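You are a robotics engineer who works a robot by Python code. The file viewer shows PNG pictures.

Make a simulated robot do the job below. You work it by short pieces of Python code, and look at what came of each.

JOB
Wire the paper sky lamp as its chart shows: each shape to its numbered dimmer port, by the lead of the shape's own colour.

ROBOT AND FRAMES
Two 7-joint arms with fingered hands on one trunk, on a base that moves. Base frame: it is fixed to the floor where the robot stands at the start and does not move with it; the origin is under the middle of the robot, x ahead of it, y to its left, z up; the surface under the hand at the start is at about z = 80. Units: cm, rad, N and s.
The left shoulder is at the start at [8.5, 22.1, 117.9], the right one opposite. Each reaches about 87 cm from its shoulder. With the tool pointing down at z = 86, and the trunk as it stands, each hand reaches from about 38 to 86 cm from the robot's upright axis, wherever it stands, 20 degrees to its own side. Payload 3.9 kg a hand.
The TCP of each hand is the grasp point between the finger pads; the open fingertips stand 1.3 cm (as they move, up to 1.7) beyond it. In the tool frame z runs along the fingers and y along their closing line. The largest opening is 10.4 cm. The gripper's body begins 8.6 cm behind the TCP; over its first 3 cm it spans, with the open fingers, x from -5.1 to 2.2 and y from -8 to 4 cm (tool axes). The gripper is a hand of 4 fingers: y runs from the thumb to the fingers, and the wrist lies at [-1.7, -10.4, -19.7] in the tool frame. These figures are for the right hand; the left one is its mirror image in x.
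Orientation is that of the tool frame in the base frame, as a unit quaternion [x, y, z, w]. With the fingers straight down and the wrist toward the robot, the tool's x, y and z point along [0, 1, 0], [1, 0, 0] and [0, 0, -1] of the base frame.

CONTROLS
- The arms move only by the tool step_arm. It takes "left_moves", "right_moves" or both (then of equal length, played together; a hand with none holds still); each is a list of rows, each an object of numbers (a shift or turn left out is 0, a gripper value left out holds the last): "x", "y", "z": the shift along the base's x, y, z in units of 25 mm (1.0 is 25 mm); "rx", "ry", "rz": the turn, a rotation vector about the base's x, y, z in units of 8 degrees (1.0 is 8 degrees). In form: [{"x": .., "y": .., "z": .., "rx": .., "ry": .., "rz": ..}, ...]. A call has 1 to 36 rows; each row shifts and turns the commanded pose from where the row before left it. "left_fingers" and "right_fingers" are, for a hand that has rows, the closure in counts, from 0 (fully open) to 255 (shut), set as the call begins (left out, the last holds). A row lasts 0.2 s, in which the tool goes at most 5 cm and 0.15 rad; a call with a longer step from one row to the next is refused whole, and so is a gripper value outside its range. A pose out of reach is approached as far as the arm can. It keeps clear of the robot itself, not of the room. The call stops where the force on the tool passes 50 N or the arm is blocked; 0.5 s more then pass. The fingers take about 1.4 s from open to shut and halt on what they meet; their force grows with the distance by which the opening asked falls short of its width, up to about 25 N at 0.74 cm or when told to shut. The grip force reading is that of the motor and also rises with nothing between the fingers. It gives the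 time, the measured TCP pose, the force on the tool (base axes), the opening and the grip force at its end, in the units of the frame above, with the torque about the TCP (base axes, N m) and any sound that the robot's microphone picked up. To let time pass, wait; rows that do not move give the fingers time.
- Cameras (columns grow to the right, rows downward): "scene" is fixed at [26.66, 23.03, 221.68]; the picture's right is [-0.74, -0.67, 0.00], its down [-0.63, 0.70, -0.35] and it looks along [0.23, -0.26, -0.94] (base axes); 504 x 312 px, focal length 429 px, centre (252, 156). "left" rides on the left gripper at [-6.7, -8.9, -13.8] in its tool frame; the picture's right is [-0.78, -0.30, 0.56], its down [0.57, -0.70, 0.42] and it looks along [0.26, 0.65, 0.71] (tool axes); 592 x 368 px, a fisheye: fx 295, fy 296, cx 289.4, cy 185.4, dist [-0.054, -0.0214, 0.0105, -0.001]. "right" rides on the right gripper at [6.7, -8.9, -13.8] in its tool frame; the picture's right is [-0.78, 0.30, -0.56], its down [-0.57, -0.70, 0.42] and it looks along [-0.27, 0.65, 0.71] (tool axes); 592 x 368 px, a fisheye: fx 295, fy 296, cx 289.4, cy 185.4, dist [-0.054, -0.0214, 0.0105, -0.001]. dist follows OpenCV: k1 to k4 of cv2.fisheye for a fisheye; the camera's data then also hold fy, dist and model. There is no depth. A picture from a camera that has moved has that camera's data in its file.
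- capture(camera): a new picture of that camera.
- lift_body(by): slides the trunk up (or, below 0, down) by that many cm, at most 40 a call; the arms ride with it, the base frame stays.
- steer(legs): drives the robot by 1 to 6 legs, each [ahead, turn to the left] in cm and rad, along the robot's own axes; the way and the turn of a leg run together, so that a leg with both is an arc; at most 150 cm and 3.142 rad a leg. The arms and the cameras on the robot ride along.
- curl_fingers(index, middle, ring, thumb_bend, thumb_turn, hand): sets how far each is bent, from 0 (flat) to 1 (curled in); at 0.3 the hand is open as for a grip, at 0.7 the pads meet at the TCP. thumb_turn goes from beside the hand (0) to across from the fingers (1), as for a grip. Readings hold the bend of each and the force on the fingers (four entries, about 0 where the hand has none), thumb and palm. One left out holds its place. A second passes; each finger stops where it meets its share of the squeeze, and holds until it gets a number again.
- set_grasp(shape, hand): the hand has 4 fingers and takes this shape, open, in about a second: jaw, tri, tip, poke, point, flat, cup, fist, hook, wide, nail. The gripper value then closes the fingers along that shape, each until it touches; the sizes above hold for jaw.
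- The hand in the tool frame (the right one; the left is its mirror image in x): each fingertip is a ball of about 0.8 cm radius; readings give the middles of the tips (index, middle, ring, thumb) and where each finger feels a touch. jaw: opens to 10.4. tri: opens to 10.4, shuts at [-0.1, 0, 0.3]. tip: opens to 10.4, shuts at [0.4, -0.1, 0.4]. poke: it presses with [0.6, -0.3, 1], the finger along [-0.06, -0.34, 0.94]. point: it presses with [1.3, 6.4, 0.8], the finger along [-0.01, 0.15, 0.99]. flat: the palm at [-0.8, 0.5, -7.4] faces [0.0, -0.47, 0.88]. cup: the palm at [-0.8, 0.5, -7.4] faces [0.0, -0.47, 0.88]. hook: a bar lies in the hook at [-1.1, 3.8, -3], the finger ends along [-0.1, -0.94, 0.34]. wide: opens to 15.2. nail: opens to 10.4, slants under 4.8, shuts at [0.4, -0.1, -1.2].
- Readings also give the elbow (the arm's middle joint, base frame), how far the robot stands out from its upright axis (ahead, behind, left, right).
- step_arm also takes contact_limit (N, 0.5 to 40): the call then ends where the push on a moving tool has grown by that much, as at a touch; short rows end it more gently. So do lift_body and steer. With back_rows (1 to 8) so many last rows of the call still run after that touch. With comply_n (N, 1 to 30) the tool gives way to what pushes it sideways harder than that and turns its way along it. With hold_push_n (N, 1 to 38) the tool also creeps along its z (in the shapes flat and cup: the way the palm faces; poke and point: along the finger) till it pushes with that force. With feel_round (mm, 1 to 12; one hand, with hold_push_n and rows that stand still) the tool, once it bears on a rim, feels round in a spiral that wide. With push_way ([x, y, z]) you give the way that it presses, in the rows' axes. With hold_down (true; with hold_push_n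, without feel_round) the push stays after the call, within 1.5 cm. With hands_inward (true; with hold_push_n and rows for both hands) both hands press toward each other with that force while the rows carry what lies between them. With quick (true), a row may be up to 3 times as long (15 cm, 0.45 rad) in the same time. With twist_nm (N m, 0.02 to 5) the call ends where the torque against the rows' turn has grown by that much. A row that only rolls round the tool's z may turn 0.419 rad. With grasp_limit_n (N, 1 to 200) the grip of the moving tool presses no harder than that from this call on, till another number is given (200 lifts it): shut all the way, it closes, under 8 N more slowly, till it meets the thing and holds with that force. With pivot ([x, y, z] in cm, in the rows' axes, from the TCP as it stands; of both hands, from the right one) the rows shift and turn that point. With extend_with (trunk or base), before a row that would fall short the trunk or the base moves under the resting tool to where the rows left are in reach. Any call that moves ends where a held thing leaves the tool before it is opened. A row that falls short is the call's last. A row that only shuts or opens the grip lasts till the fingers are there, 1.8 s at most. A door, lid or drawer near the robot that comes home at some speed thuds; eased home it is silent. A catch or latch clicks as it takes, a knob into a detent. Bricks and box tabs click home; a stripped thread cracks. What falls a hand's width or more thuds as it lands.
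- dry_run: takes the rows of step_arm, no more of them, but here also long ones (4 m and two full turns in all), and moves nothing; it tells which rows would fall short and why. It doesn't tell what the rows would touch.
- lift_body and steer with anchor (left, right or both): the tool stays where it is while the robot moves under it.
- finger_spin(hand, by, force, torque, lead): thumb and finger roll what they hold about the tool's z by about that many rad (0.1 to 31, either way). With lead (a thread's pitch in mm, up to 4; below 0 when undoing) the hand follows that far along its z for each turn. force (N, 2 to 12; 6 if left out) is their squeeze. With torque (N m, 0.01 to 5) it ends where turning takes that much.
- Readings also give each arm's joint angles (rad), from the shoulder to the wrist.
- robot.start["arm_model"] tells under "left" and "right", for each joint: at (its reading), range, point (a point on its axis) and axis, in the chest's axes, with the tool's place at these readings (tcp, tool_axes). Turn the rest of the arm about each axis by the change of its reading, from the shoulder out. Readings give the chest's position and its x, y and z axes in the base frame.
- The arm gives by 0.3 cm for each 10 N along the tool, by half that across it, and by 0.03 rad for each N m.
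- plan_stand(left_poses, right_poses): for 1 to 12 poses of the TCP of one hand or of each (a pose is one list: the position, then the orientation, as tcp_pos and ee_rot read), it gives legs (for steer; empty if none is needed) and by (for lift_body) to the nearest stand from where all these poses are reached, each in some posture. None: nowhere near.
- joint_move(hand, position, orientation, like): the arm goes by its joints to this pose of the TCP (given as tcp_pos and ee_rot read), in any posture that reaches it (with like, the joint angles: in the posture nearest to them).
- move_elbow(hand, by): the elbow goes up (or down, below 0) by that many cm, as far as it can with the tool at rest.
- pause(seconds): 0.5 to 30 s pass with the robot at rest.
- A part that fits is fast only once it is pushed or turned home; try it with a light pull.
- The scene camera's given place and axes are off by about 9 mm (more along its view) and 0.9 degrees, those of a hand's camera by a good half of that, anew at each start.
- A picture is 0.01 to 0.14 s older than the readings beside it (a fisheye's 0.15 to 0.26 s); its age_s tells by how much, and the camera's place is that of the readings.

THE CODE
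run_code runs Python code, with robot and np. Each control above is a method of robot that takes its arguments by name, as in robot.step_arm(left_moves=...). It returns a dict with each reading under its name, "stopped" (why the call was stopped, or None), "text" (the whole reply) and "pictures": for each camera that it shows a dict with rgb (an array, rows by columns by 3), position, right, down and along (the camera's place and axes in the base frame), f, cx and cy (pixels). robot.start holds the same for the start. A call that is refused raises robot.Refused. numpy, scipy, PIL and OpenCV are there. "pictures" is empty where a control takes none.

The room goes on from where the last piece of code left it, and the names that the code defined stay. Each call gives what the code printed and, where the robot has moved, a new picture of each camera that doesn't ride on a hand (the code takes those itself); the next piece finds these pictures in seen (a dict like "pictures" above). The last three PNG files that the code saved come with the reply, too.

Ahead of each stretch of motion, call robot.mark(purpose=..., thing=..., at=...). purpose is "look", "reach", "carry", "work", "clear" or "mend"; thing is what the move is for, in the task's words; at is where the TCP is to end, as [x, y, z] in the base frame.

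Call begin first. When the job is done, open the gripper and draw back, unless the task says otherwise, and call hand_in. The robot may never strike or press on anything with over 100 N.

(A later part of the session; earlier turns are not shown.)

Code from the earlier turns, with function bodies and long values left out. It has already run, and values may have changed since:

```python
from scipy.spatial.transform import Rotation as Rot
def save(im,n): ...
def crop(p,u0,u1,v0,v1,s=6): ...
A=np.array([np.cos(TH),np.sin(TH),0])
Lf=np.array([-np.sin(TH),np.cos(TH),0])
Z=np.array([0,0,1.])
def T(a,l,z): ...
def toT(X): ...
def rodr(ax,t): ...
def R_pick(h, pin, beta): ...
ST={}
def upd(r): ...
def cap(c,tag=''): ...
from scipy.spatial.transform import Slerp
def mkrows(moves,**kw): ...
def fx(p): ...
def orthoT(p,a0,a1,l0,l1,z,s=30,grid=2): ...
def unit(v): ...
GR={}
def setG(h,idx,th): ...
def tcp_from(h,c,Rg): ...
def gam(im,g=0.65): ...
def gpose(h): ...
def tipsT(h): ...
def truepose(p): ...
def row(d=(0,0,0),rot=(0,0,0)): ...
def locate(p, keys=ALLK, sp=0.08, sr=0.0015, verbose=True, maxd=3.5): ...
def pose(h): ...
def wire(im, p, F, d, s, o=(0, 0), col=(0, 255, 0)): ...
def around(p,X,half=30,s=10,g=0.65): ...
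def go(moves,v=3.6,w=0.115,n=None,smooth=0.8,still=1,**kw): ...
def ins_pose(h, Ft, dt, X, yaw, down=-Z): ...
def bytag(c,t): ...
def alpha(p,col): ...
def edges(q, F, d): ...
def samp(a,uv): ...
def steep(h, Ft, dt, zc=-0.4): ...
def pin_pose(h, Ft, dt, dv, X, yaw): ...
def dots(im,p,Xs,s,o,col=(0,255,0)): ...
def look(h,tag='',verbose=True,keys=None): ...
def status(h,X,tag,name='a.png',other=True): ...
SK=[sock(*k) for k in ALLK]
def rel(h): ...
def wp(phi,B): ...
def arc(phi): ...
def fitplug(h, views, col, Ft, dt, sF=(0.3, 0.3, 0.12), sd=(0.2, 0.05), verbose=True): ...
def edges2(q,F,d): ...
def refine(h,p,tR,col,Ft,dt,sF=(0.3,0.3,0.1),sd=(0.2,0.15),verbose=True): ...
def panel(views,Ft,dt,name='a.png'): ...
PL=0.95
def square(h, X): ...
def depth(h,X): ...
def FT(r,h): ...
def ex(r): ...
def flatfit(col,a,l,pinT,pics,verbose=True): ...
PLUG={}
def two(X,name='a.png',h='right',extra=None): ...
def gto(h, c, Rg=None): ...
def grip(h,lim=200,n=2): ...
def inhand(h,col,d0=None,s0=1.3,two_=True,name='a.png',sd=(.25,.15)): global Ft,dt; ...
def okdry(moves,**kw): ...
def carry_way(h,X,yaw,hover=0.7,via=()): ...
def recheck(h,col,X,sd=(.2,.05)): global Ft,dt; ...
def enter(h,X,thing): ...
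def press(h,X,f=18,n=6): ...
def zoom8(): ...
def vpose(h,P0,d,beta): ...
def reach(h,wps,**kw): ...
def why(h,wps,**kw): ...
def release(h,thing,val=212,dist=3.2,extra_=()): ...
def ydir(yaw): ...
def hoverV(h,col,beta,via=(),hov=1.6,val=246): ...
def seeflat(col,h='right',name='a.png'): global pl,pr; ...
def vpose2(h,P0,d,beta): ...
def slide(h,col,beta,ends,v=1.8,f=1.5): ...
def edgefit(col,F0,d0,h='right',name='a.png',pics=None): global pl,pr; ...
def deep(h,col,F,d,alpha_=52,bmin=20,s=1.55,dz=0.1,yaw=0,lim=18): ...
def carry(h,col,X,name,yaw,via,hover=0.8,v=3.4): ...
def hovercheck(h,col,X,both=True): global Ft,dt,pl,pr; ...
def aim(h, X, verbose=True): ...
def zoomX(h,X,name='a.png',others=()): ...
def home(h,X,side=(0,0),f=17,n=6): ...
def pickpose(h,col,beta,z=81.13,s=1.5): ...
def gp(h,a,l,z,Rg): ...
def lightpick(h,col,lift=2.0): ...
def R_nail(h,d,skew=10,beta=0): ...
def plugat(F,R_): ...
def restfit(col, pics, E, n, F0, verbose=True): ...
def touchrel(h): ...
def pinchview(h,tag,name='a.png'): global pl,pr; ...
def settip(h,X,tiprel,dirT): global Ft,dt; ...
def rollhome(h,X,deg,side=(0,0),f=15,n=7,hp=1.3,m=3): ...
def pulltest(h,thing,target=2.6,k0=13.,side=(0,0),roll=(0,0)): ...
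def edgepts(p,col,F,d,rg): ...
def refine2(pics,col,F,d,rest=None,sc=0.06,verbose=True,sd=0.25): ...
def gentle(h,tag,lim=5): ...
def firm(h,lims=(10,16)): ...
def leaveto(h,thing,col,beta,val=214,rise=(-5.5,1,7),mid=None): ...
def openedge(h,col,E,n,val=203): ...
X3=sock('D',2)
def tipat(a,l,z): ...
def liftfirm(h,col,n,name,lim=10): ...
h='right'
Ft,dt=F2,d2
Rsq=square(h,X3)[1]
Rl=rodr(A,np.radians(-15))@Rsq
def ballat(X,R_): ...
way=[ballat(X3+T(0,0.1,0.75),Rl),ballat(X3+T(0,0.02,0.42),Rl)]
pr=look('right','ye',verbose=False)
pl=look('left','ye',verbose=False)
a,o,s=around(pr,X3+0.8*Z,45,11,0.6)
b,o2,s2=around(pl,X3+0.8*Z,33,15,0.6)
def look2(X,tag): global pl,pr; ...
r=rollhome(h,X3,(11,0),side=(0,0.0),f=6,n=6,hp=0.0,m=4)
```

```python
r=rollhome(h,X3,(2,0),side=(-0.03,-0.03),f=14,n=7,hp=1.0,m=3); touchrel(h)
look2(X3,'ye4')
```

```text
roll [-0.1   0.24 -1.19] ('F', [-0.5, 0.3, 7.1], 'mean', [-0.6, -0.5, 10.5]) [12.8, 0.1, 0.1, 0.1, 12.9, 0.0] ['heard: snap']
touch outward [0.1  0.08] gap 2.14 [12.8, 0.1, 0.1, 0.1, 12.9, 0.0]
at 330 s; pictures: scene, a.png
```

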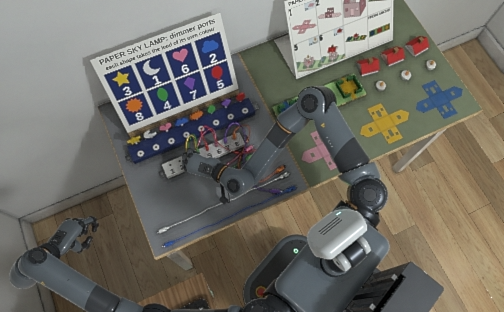

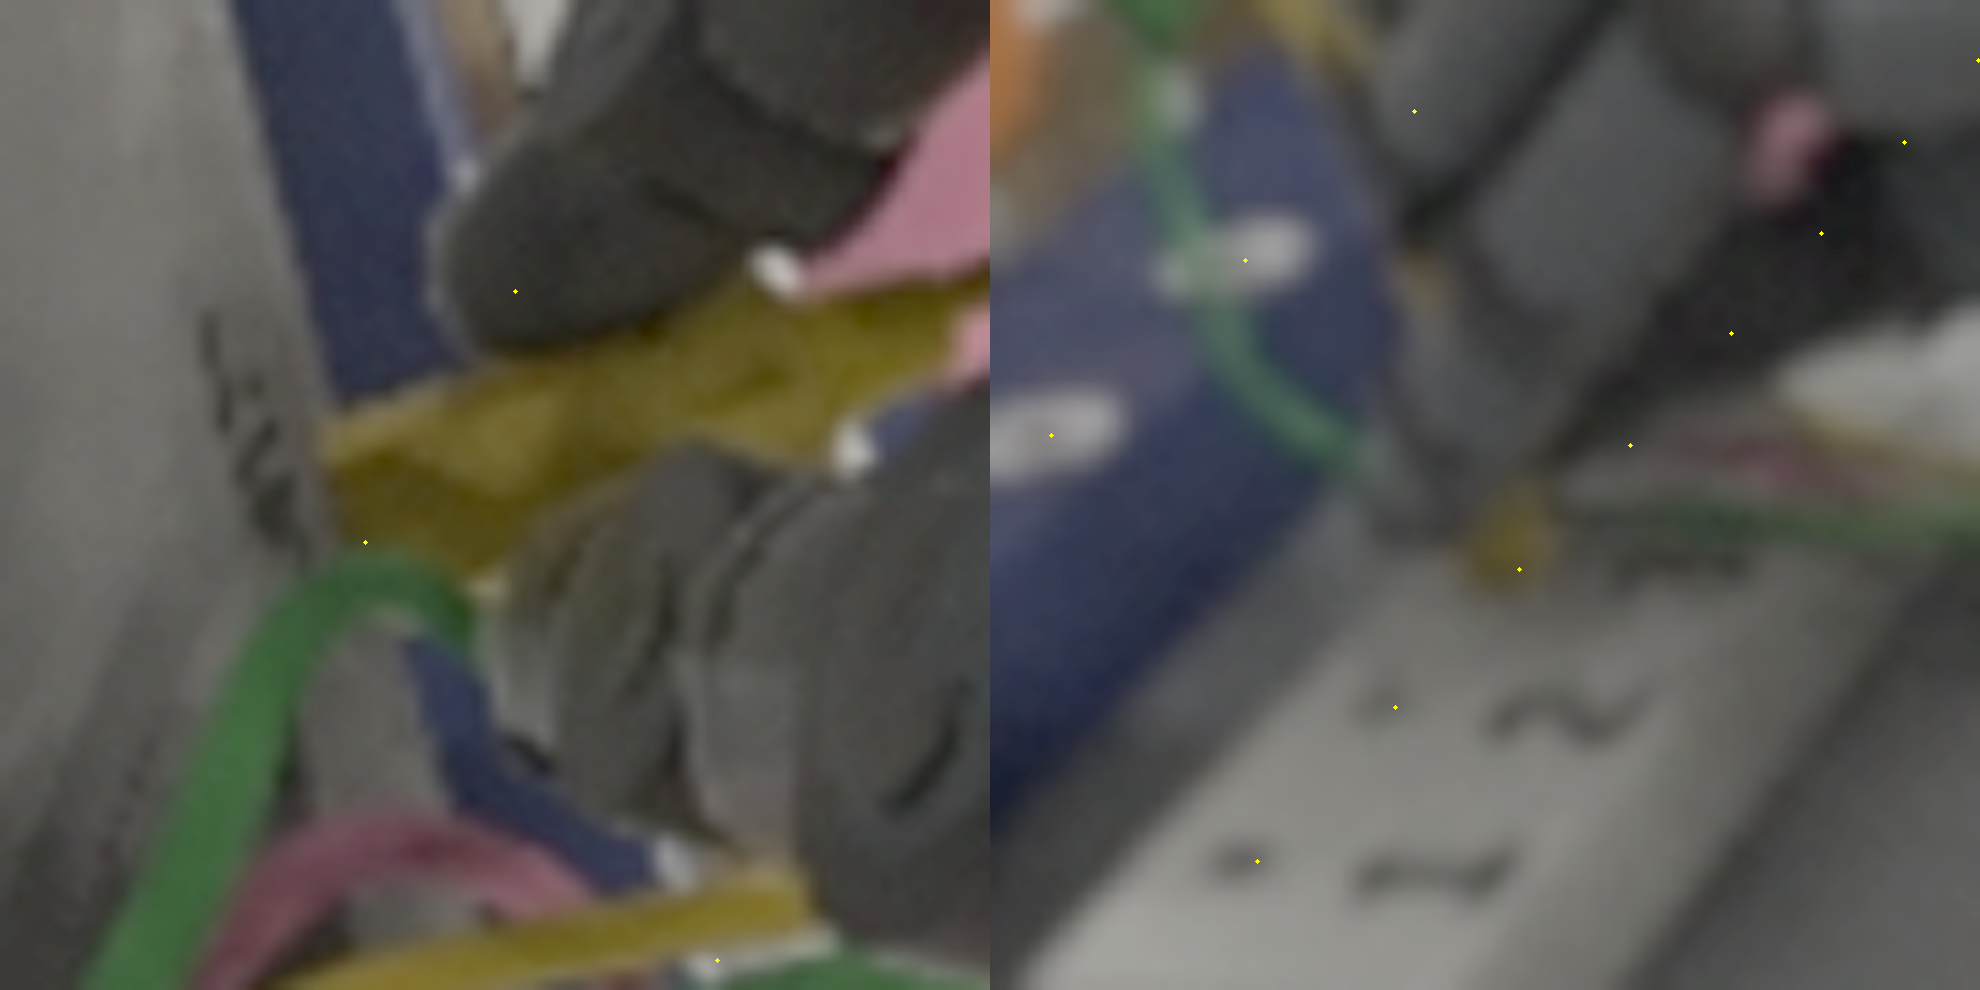

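```python
F=pulltest(h,'yellow lead plug in dimmer port 3',side=(0,0.03),roll=(-2,0)); touchrel(h)
look2(X3,'ye5')
for col in ('blue','white'):
    c,d=PLUG[col]; print(col,toT(c).round(2),toT(d).round(2))
```

```text
up 0.55 [0.1 1.5 1.6] z 84.25 []
up 0.74 [-0.7  1.  -2.8] z 84.23 []
touch outward [ 0.04 -0.  ] gap 2.22 [13.8, 0.0, 0.0, 0.0, 13.1, 0.0]
blue [46.94 45.62 80.68] [-0.01  1.    0.  ]
white [51.91 45.77 80.68] [-0.03  1.    0.  ]
at 332 s; pictures: scene, a.png
```

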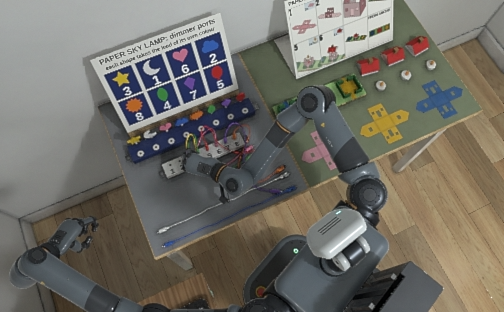

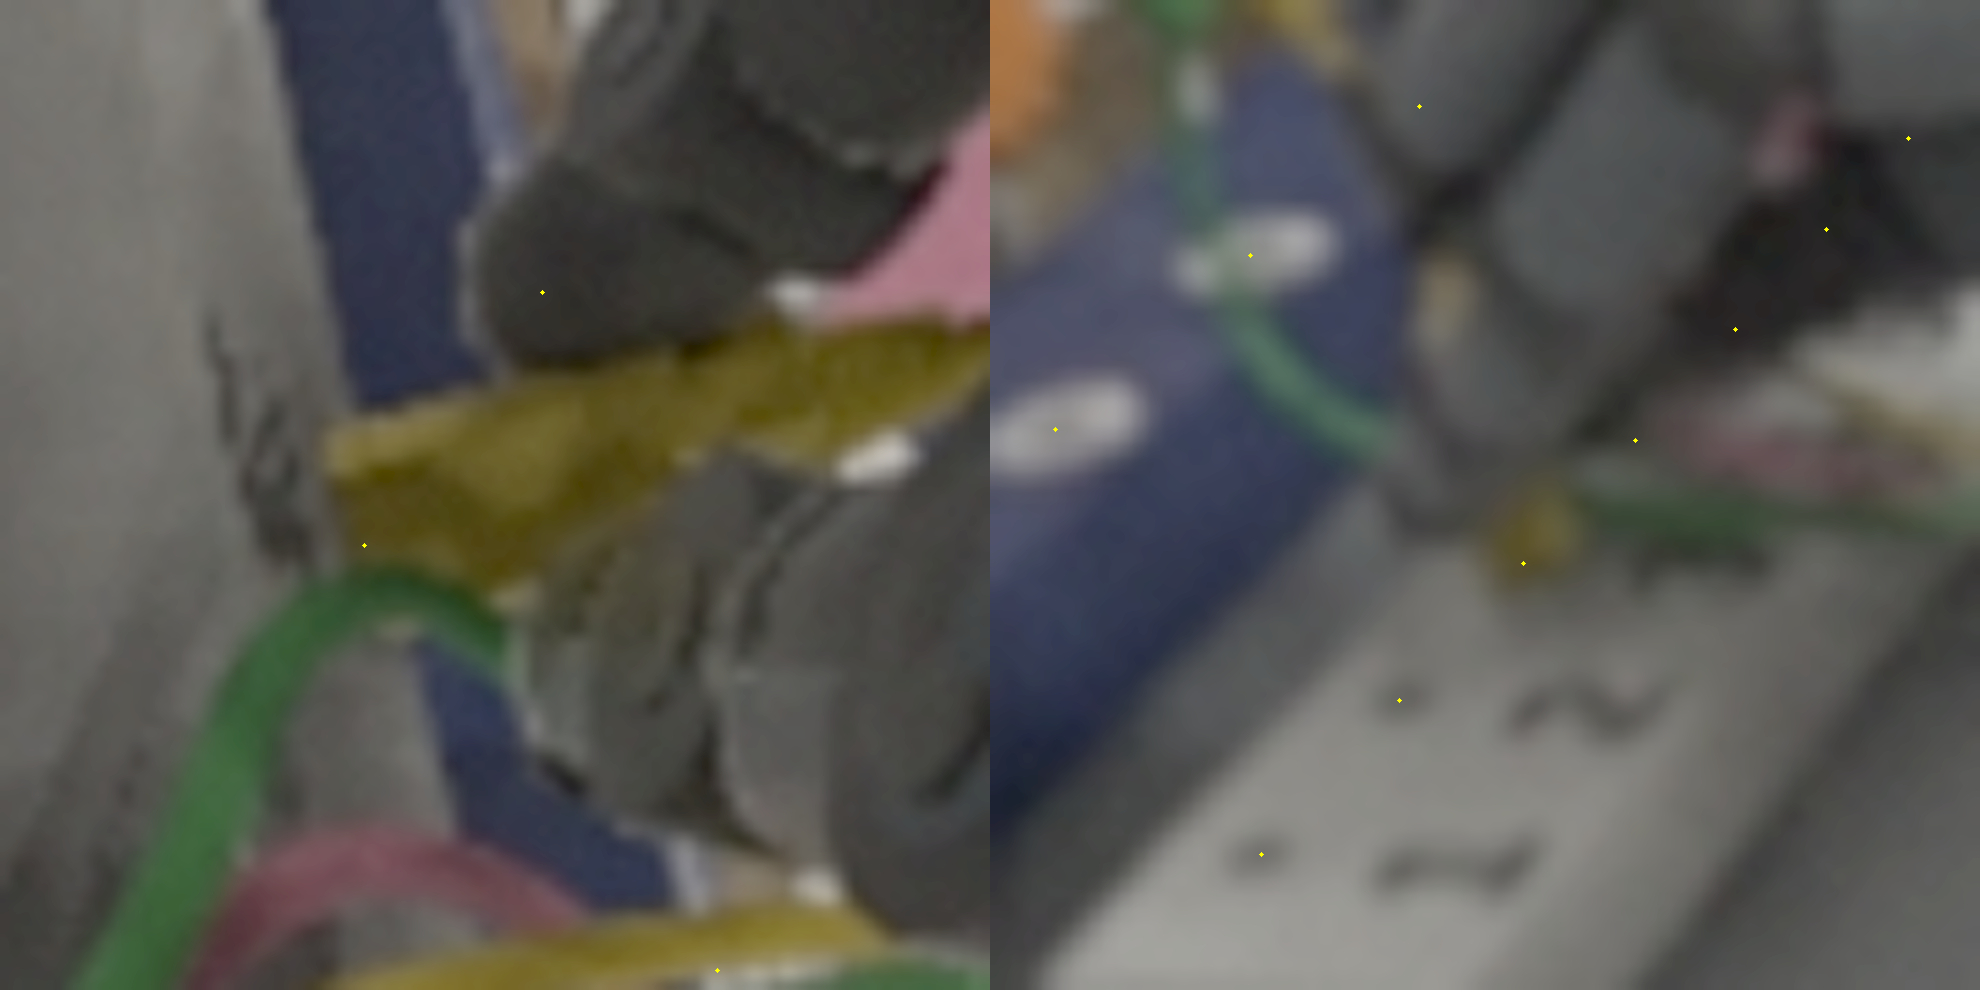

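```python
save(np.concatenate([gam(crop(pr,150,592,0,368,2),0.7),gam(crop(pl,150,450,0,368,2),0.7)],1),'a.png')
def leavedry(h,col,beta,rise=(-5.5,1,7),yaw=0):
    t,R=pose(h); c,d=PLUG[col]; d=rodr(Z,np.radians(yaw))@d; P0=c-2.05*d; P0[2]=81.3; V=vpose(h,P0,d,beta); S_=Slerp([0,1],Rot.from_matrix([R,V[1]]))
    b=t-R@GR[h][1][:,2]*3.2+T(0,0,0.8)
    way=[(b,R),(t+T(*rise),S_(0.15).as_matrix()),(V[0]+T(0,-2.5,7),S_(0.92).as_matrix()),(V[0]+1.6*Z,V[1])]
    return way
for beta in (24,28,33):
    w=leavedry(h,'blue',beta); print(beta,why(h,w))
    for aE in (48,50):
        E=vpose(h,T(aE,51.15,81.22),ydir(-2),33); G=tcp_from(h,T(aE,52.3,80.4),R_pick(h,Lf,39))
        print('   ',aE,why(h,w+[(w[-1][0]-1.6*Z,w[-1][1]),E,G]))
```

```text
24 (19, 'every row is in reach')
    48 (22, 'every row is in reach')
    50 (22, 'every row is in reach')
28 (19, 'every row is in reach')
    48 (23, 'every row is in reach')
    50 (23, 'every row is in reach')
33 (19, 'every row is in reach')
    48 (23, 'every row is in reach')
    50 (23, 'every row is in reach')
at 332 s; pictures: scene, a.png
```

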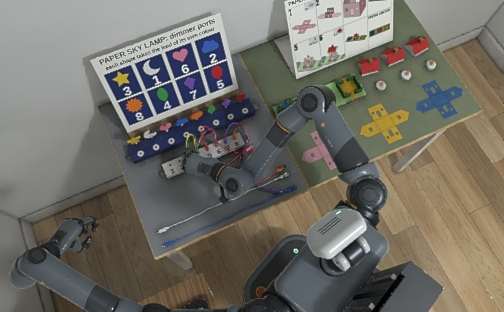

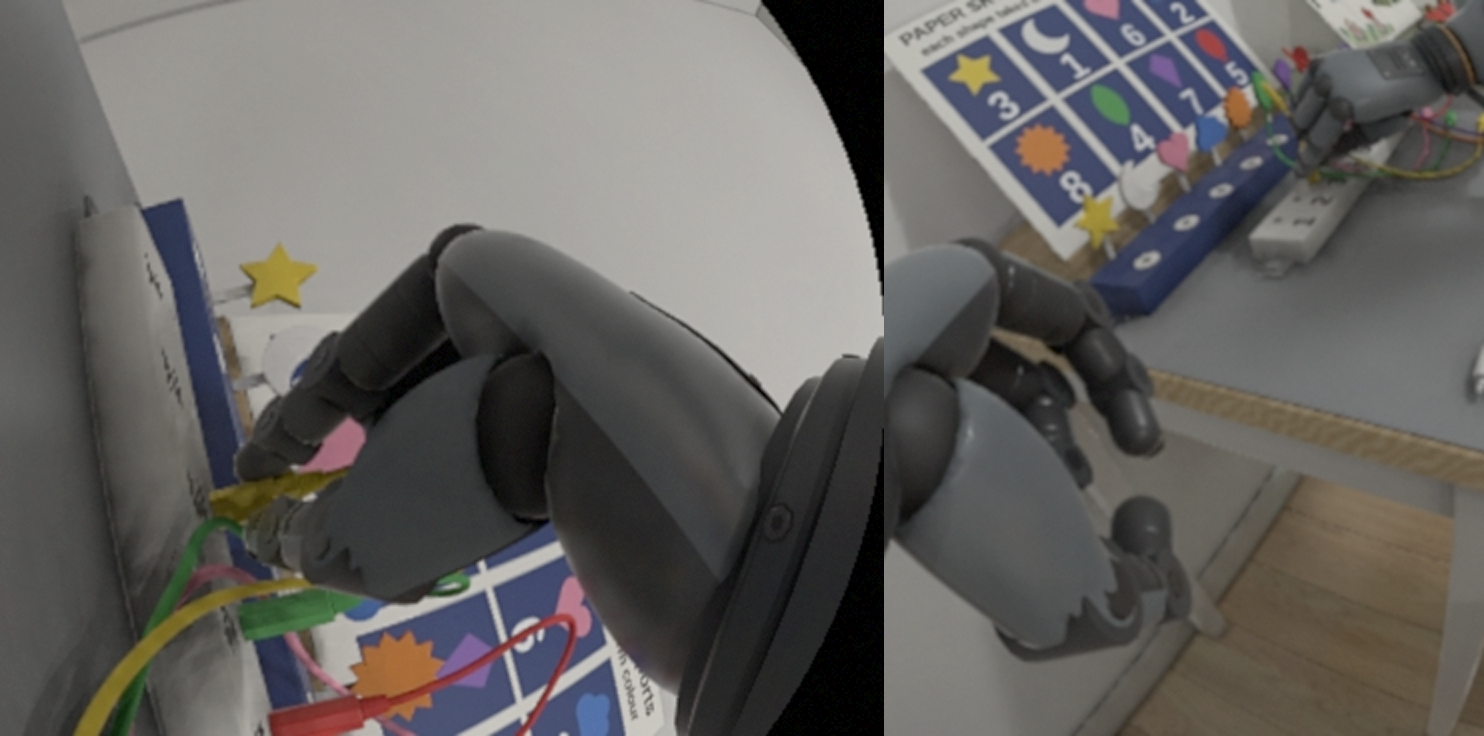

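```python
r=leaveto(h,'yellow lead plug in dimmer port 3','blue',28)
seeflat('blue')
ps=cap('scene','s'); save(orthoT(ps,44,84,-8,53,81.0,s=24),'b.png')
```

```text
release 1.52 []
rows 19 4 [] ('F', [-0.3, 0.2, -0.7], 'mean', [0.1, -0.1, 0.1])
blue centre [47.   45.8  80.68] dir [-0.001  1.     0.   ] cost -33.4
at 337 s; pictures: scene, a.png, b.png
```

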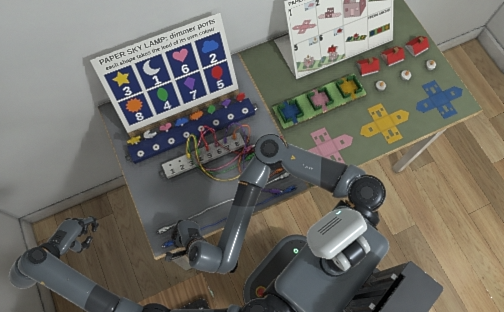

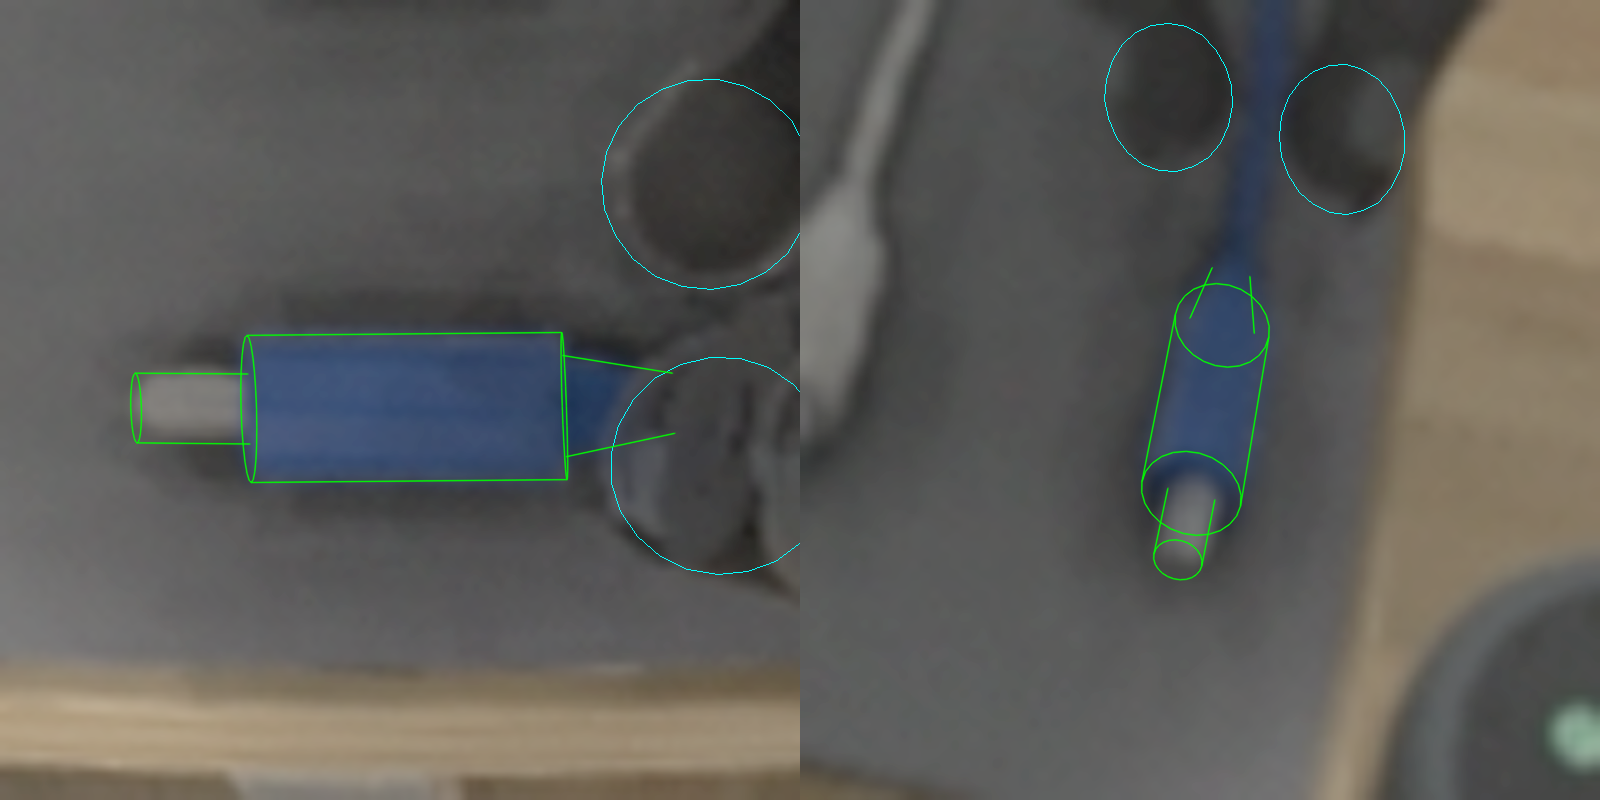

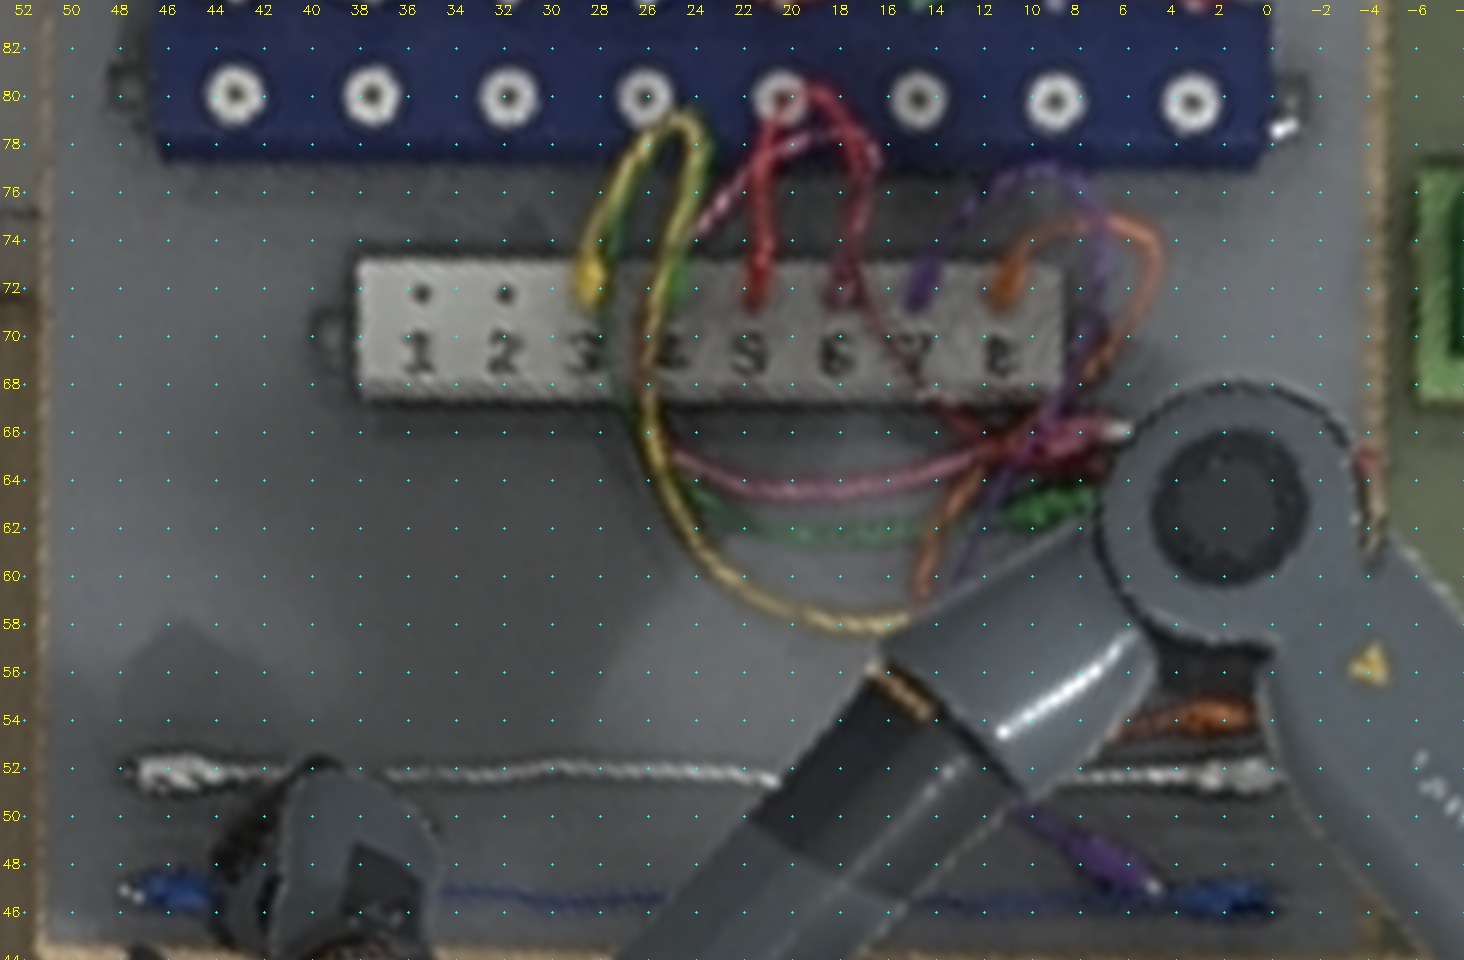

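```python
r=slide(h,'blue',28,[(T(47.4,51.15,81.22),ydir(0),33)])
EF=openedge(h,'blue',T(47.4,51.3,80.1),Lf)
```

```text
right rows 5 err [ 0.04  0.12 -0.17] rot 0.003 w 0.08 ff [0.0, 0.0, 0.0, 0.1, 0.1, 0.0] F [0.5, 0.1, -0.8]
right rows 7 err [-0.04  0.06 -0.07] rot 0.006 w 0.47 ff [0.3, 0.1, 0.0, 0.1, 0.7, 0.0] F [-0.7, -0.3, 0.9]
[[48.49 51.3  81.09]
 [46.35 51.39 81.12]]
Traceback (most recent call last):
  File "code182", line 3, in <module>
    EF=openedge(h,'blue',T(47.4,51.3,80.1),Lf)
  File "code157", line 7, in openedge
    F,d=edgefit(col,F0,d0,h)
        ~~~~~~~^^^^^^^^^^^^^
  File "code100", line 8, in edgefit
    F,d=fitplug(h,V,col,F0,d0,sF=(.5,.5,.5),sd=(.3,.4))
        ~~~~~~~^^^^^^^^^^^^^^^^^^^^^^^^^^^^^^^^^^^^^^^^
  File "code45", line 5, in fitplug
    for p,(t,R) in views:
          ^^^^^
TypeError: cannot unpack non-iterable module object
at 343 s; pictures: scene
```

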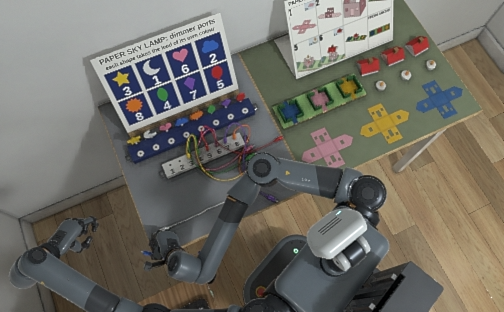

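```python
I=(np.zeros(3),np.eye(3))
def edgeest(h,col,E,n):
    d0=unit(n*np.cos(0.12)-Z*np.sin(0.12)); F0=E+0.45*Z+2.8*d0
    F,d=edgefit(col,F0,d0,h)
    F2,d2=restfit(col,[pr,pl],E,n,F,verbose=False)
    F3,d3=refine2([pr,pl] if h=='right' else [pl,pr],col,F2,d2,rest=(E,n))
    for f_,d_ in ((F,d),(F2,d2),(F3,d3)): print('pinch',toT(f_-1.55*d_).round(2),toT(d_).round(2))
    print(tipsT(h)[[0,3]].round(2)); return [(F,d),(F2,d2),(F3,d3)]
EF=edgeest(h,'blue',T(47.4,51.3,80.1),Lf)
```

```text
fit [ 0.116  0.151  0.023 -0.71   0.353] Ft [65.42 30.6  80.09] dt [ 0.872  0.465 -0.151] cost -26.2
front [48.13 53.86 79.95] dir [ 0.648  0.694 -0.315] droop 18.3
front [47.99 53.85 80.64] dir [0.628 0.774 0.075] droop -4.3
front [47.98 53.9  80.44] own [47.98 53.9  80.41] dir [ 0.652  0.754 -0.08 ] droop 4.6 n [42, 43] cost 41.9
pinch [47.13 52.78 80.44] [ 0.65  0.69 -0.31]
pinch [47.02 52.65 80.53] [0.63 0.77 0.07]
pinch [46.97 52.73 80.54] [ 0.65  0.75 -0.08]
[[49.06 51.   81.14]
 [45.26 51.75 81.34]]
at 347 s; pictures: a.png
```

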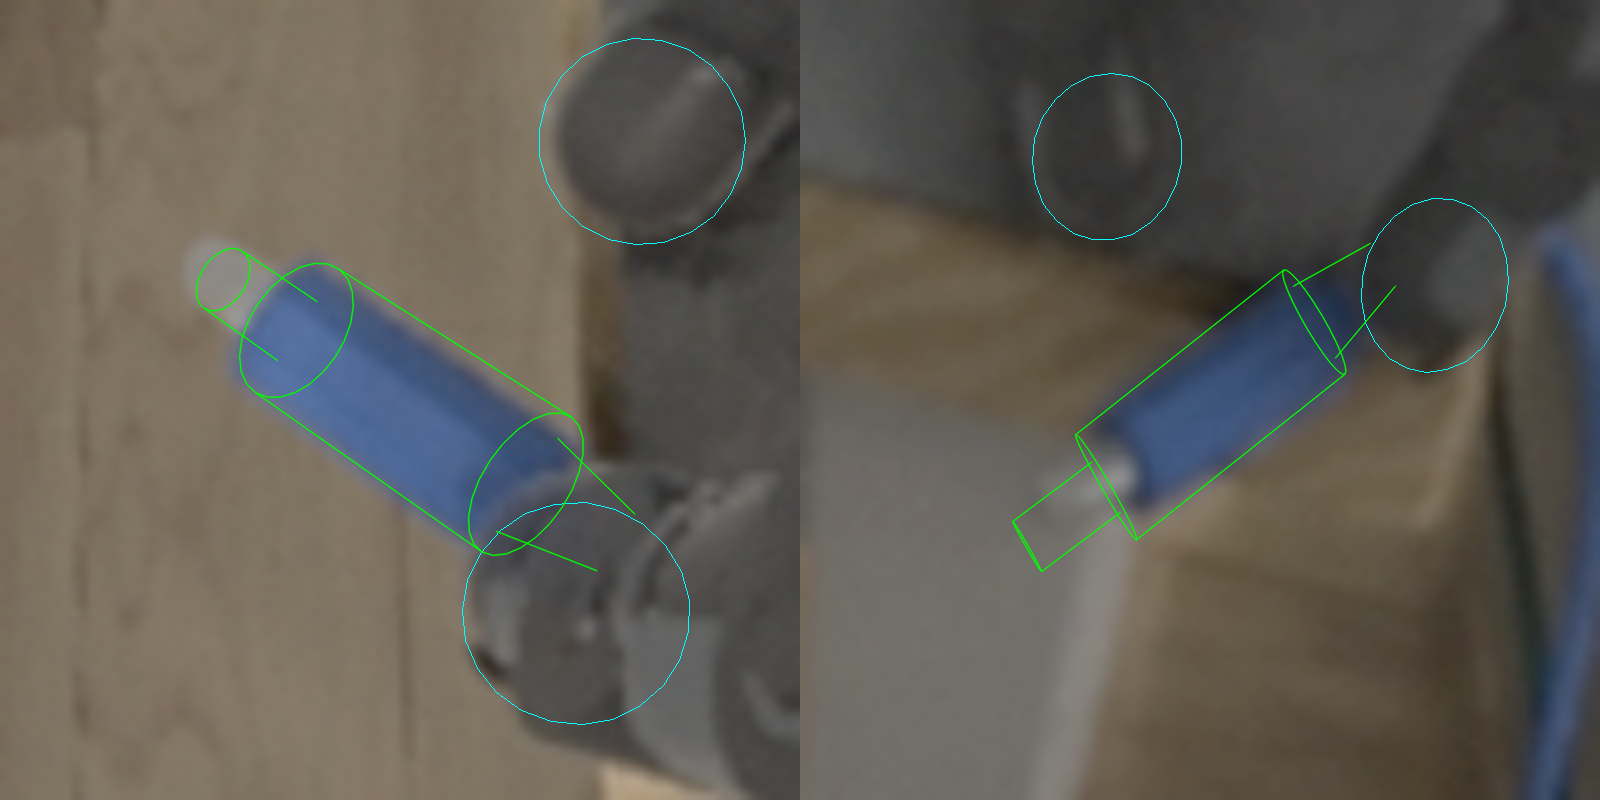

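```python
pr=look('right','b2',verbose=False); pl=look('left','b2',verbose=False); ps=cap('scene','s')
save(np.concatenate([gam(crop(pr,100,592,0,368,2),0.7),gam(crop(pl,200,592,0,368,2),0.7)],1),'a.png')
save(gam(crop(ps,130,340,120,312,7),0.7),'b.png')
```

```text
at 352 s; pictures: a.png, b.png
```

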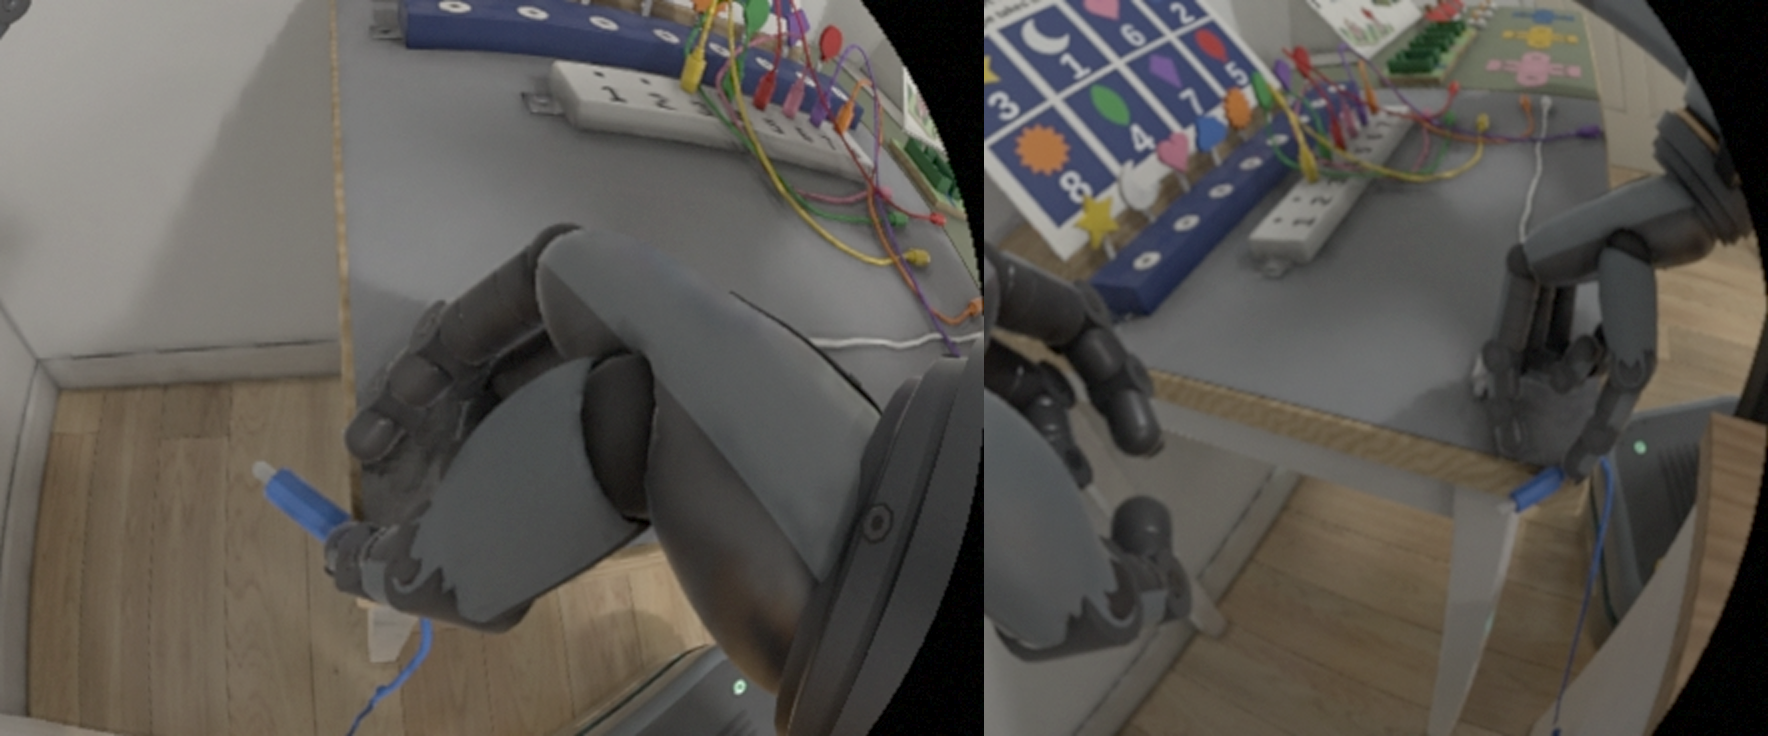

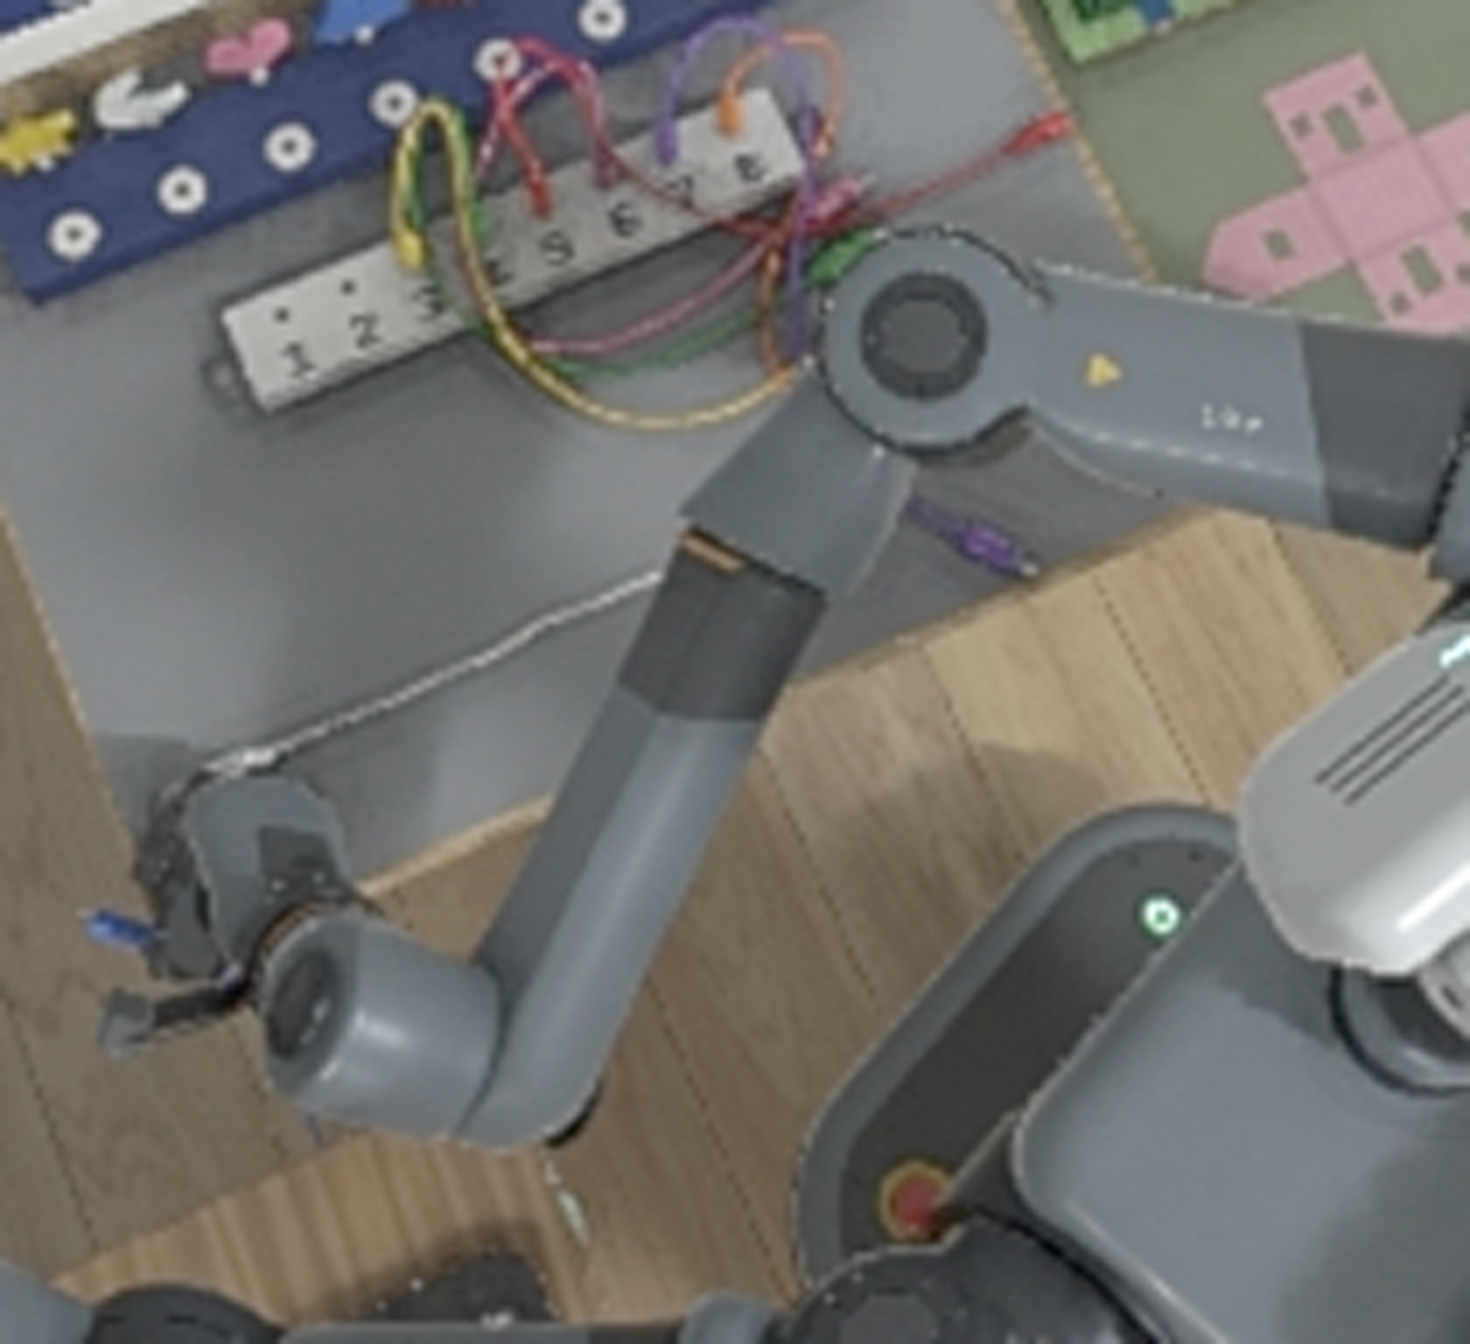

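```python
r=upd(robot.pause(seconds=8)); print(r['right_finger forces'],r.get('right_touch'),r['right_fingertips'],ex(r))
pr=look('right','b3',verbose=False); pl=look('left','b3',verbose=False)
print(len(pr['ob']),len(pl['ob']),toT(fx(pr)['position']).round(1),toT(fx(pl)['position']).round(1))
a=gam(crop(pr,220,350,220,368,7),0.7); b=gam(crop(pl,430,560,200,348,7),0.7)
save(np.concatenate([a,b],1),'a.png')
print(tipsT('right').round(2)); print(ST['left_elbow'],ST['right_elbow'])
```

```text
[0.0, 0.0, 0.0, 0.1, 0.3, 0.0] None [[0.75, 1.69, 0.4], [-1.18, -0.16, -4.54], [-3.01, -0.73, -5.39], [0.01, -1.98, 0.27]] []
6 4 [40.9 51.5 97.5] [ 46.1  69.5 103.8]
[[49.07 51.   81.14]
 [46.23 47.55 84.53]
 [44.92 45.92 84.37]
 [45.41 51.74 81.43]]
[44.41, 41.21, 99.46] [50.21, -9.54, 103.46]
at 364 s; pictures: scene, a.png
```

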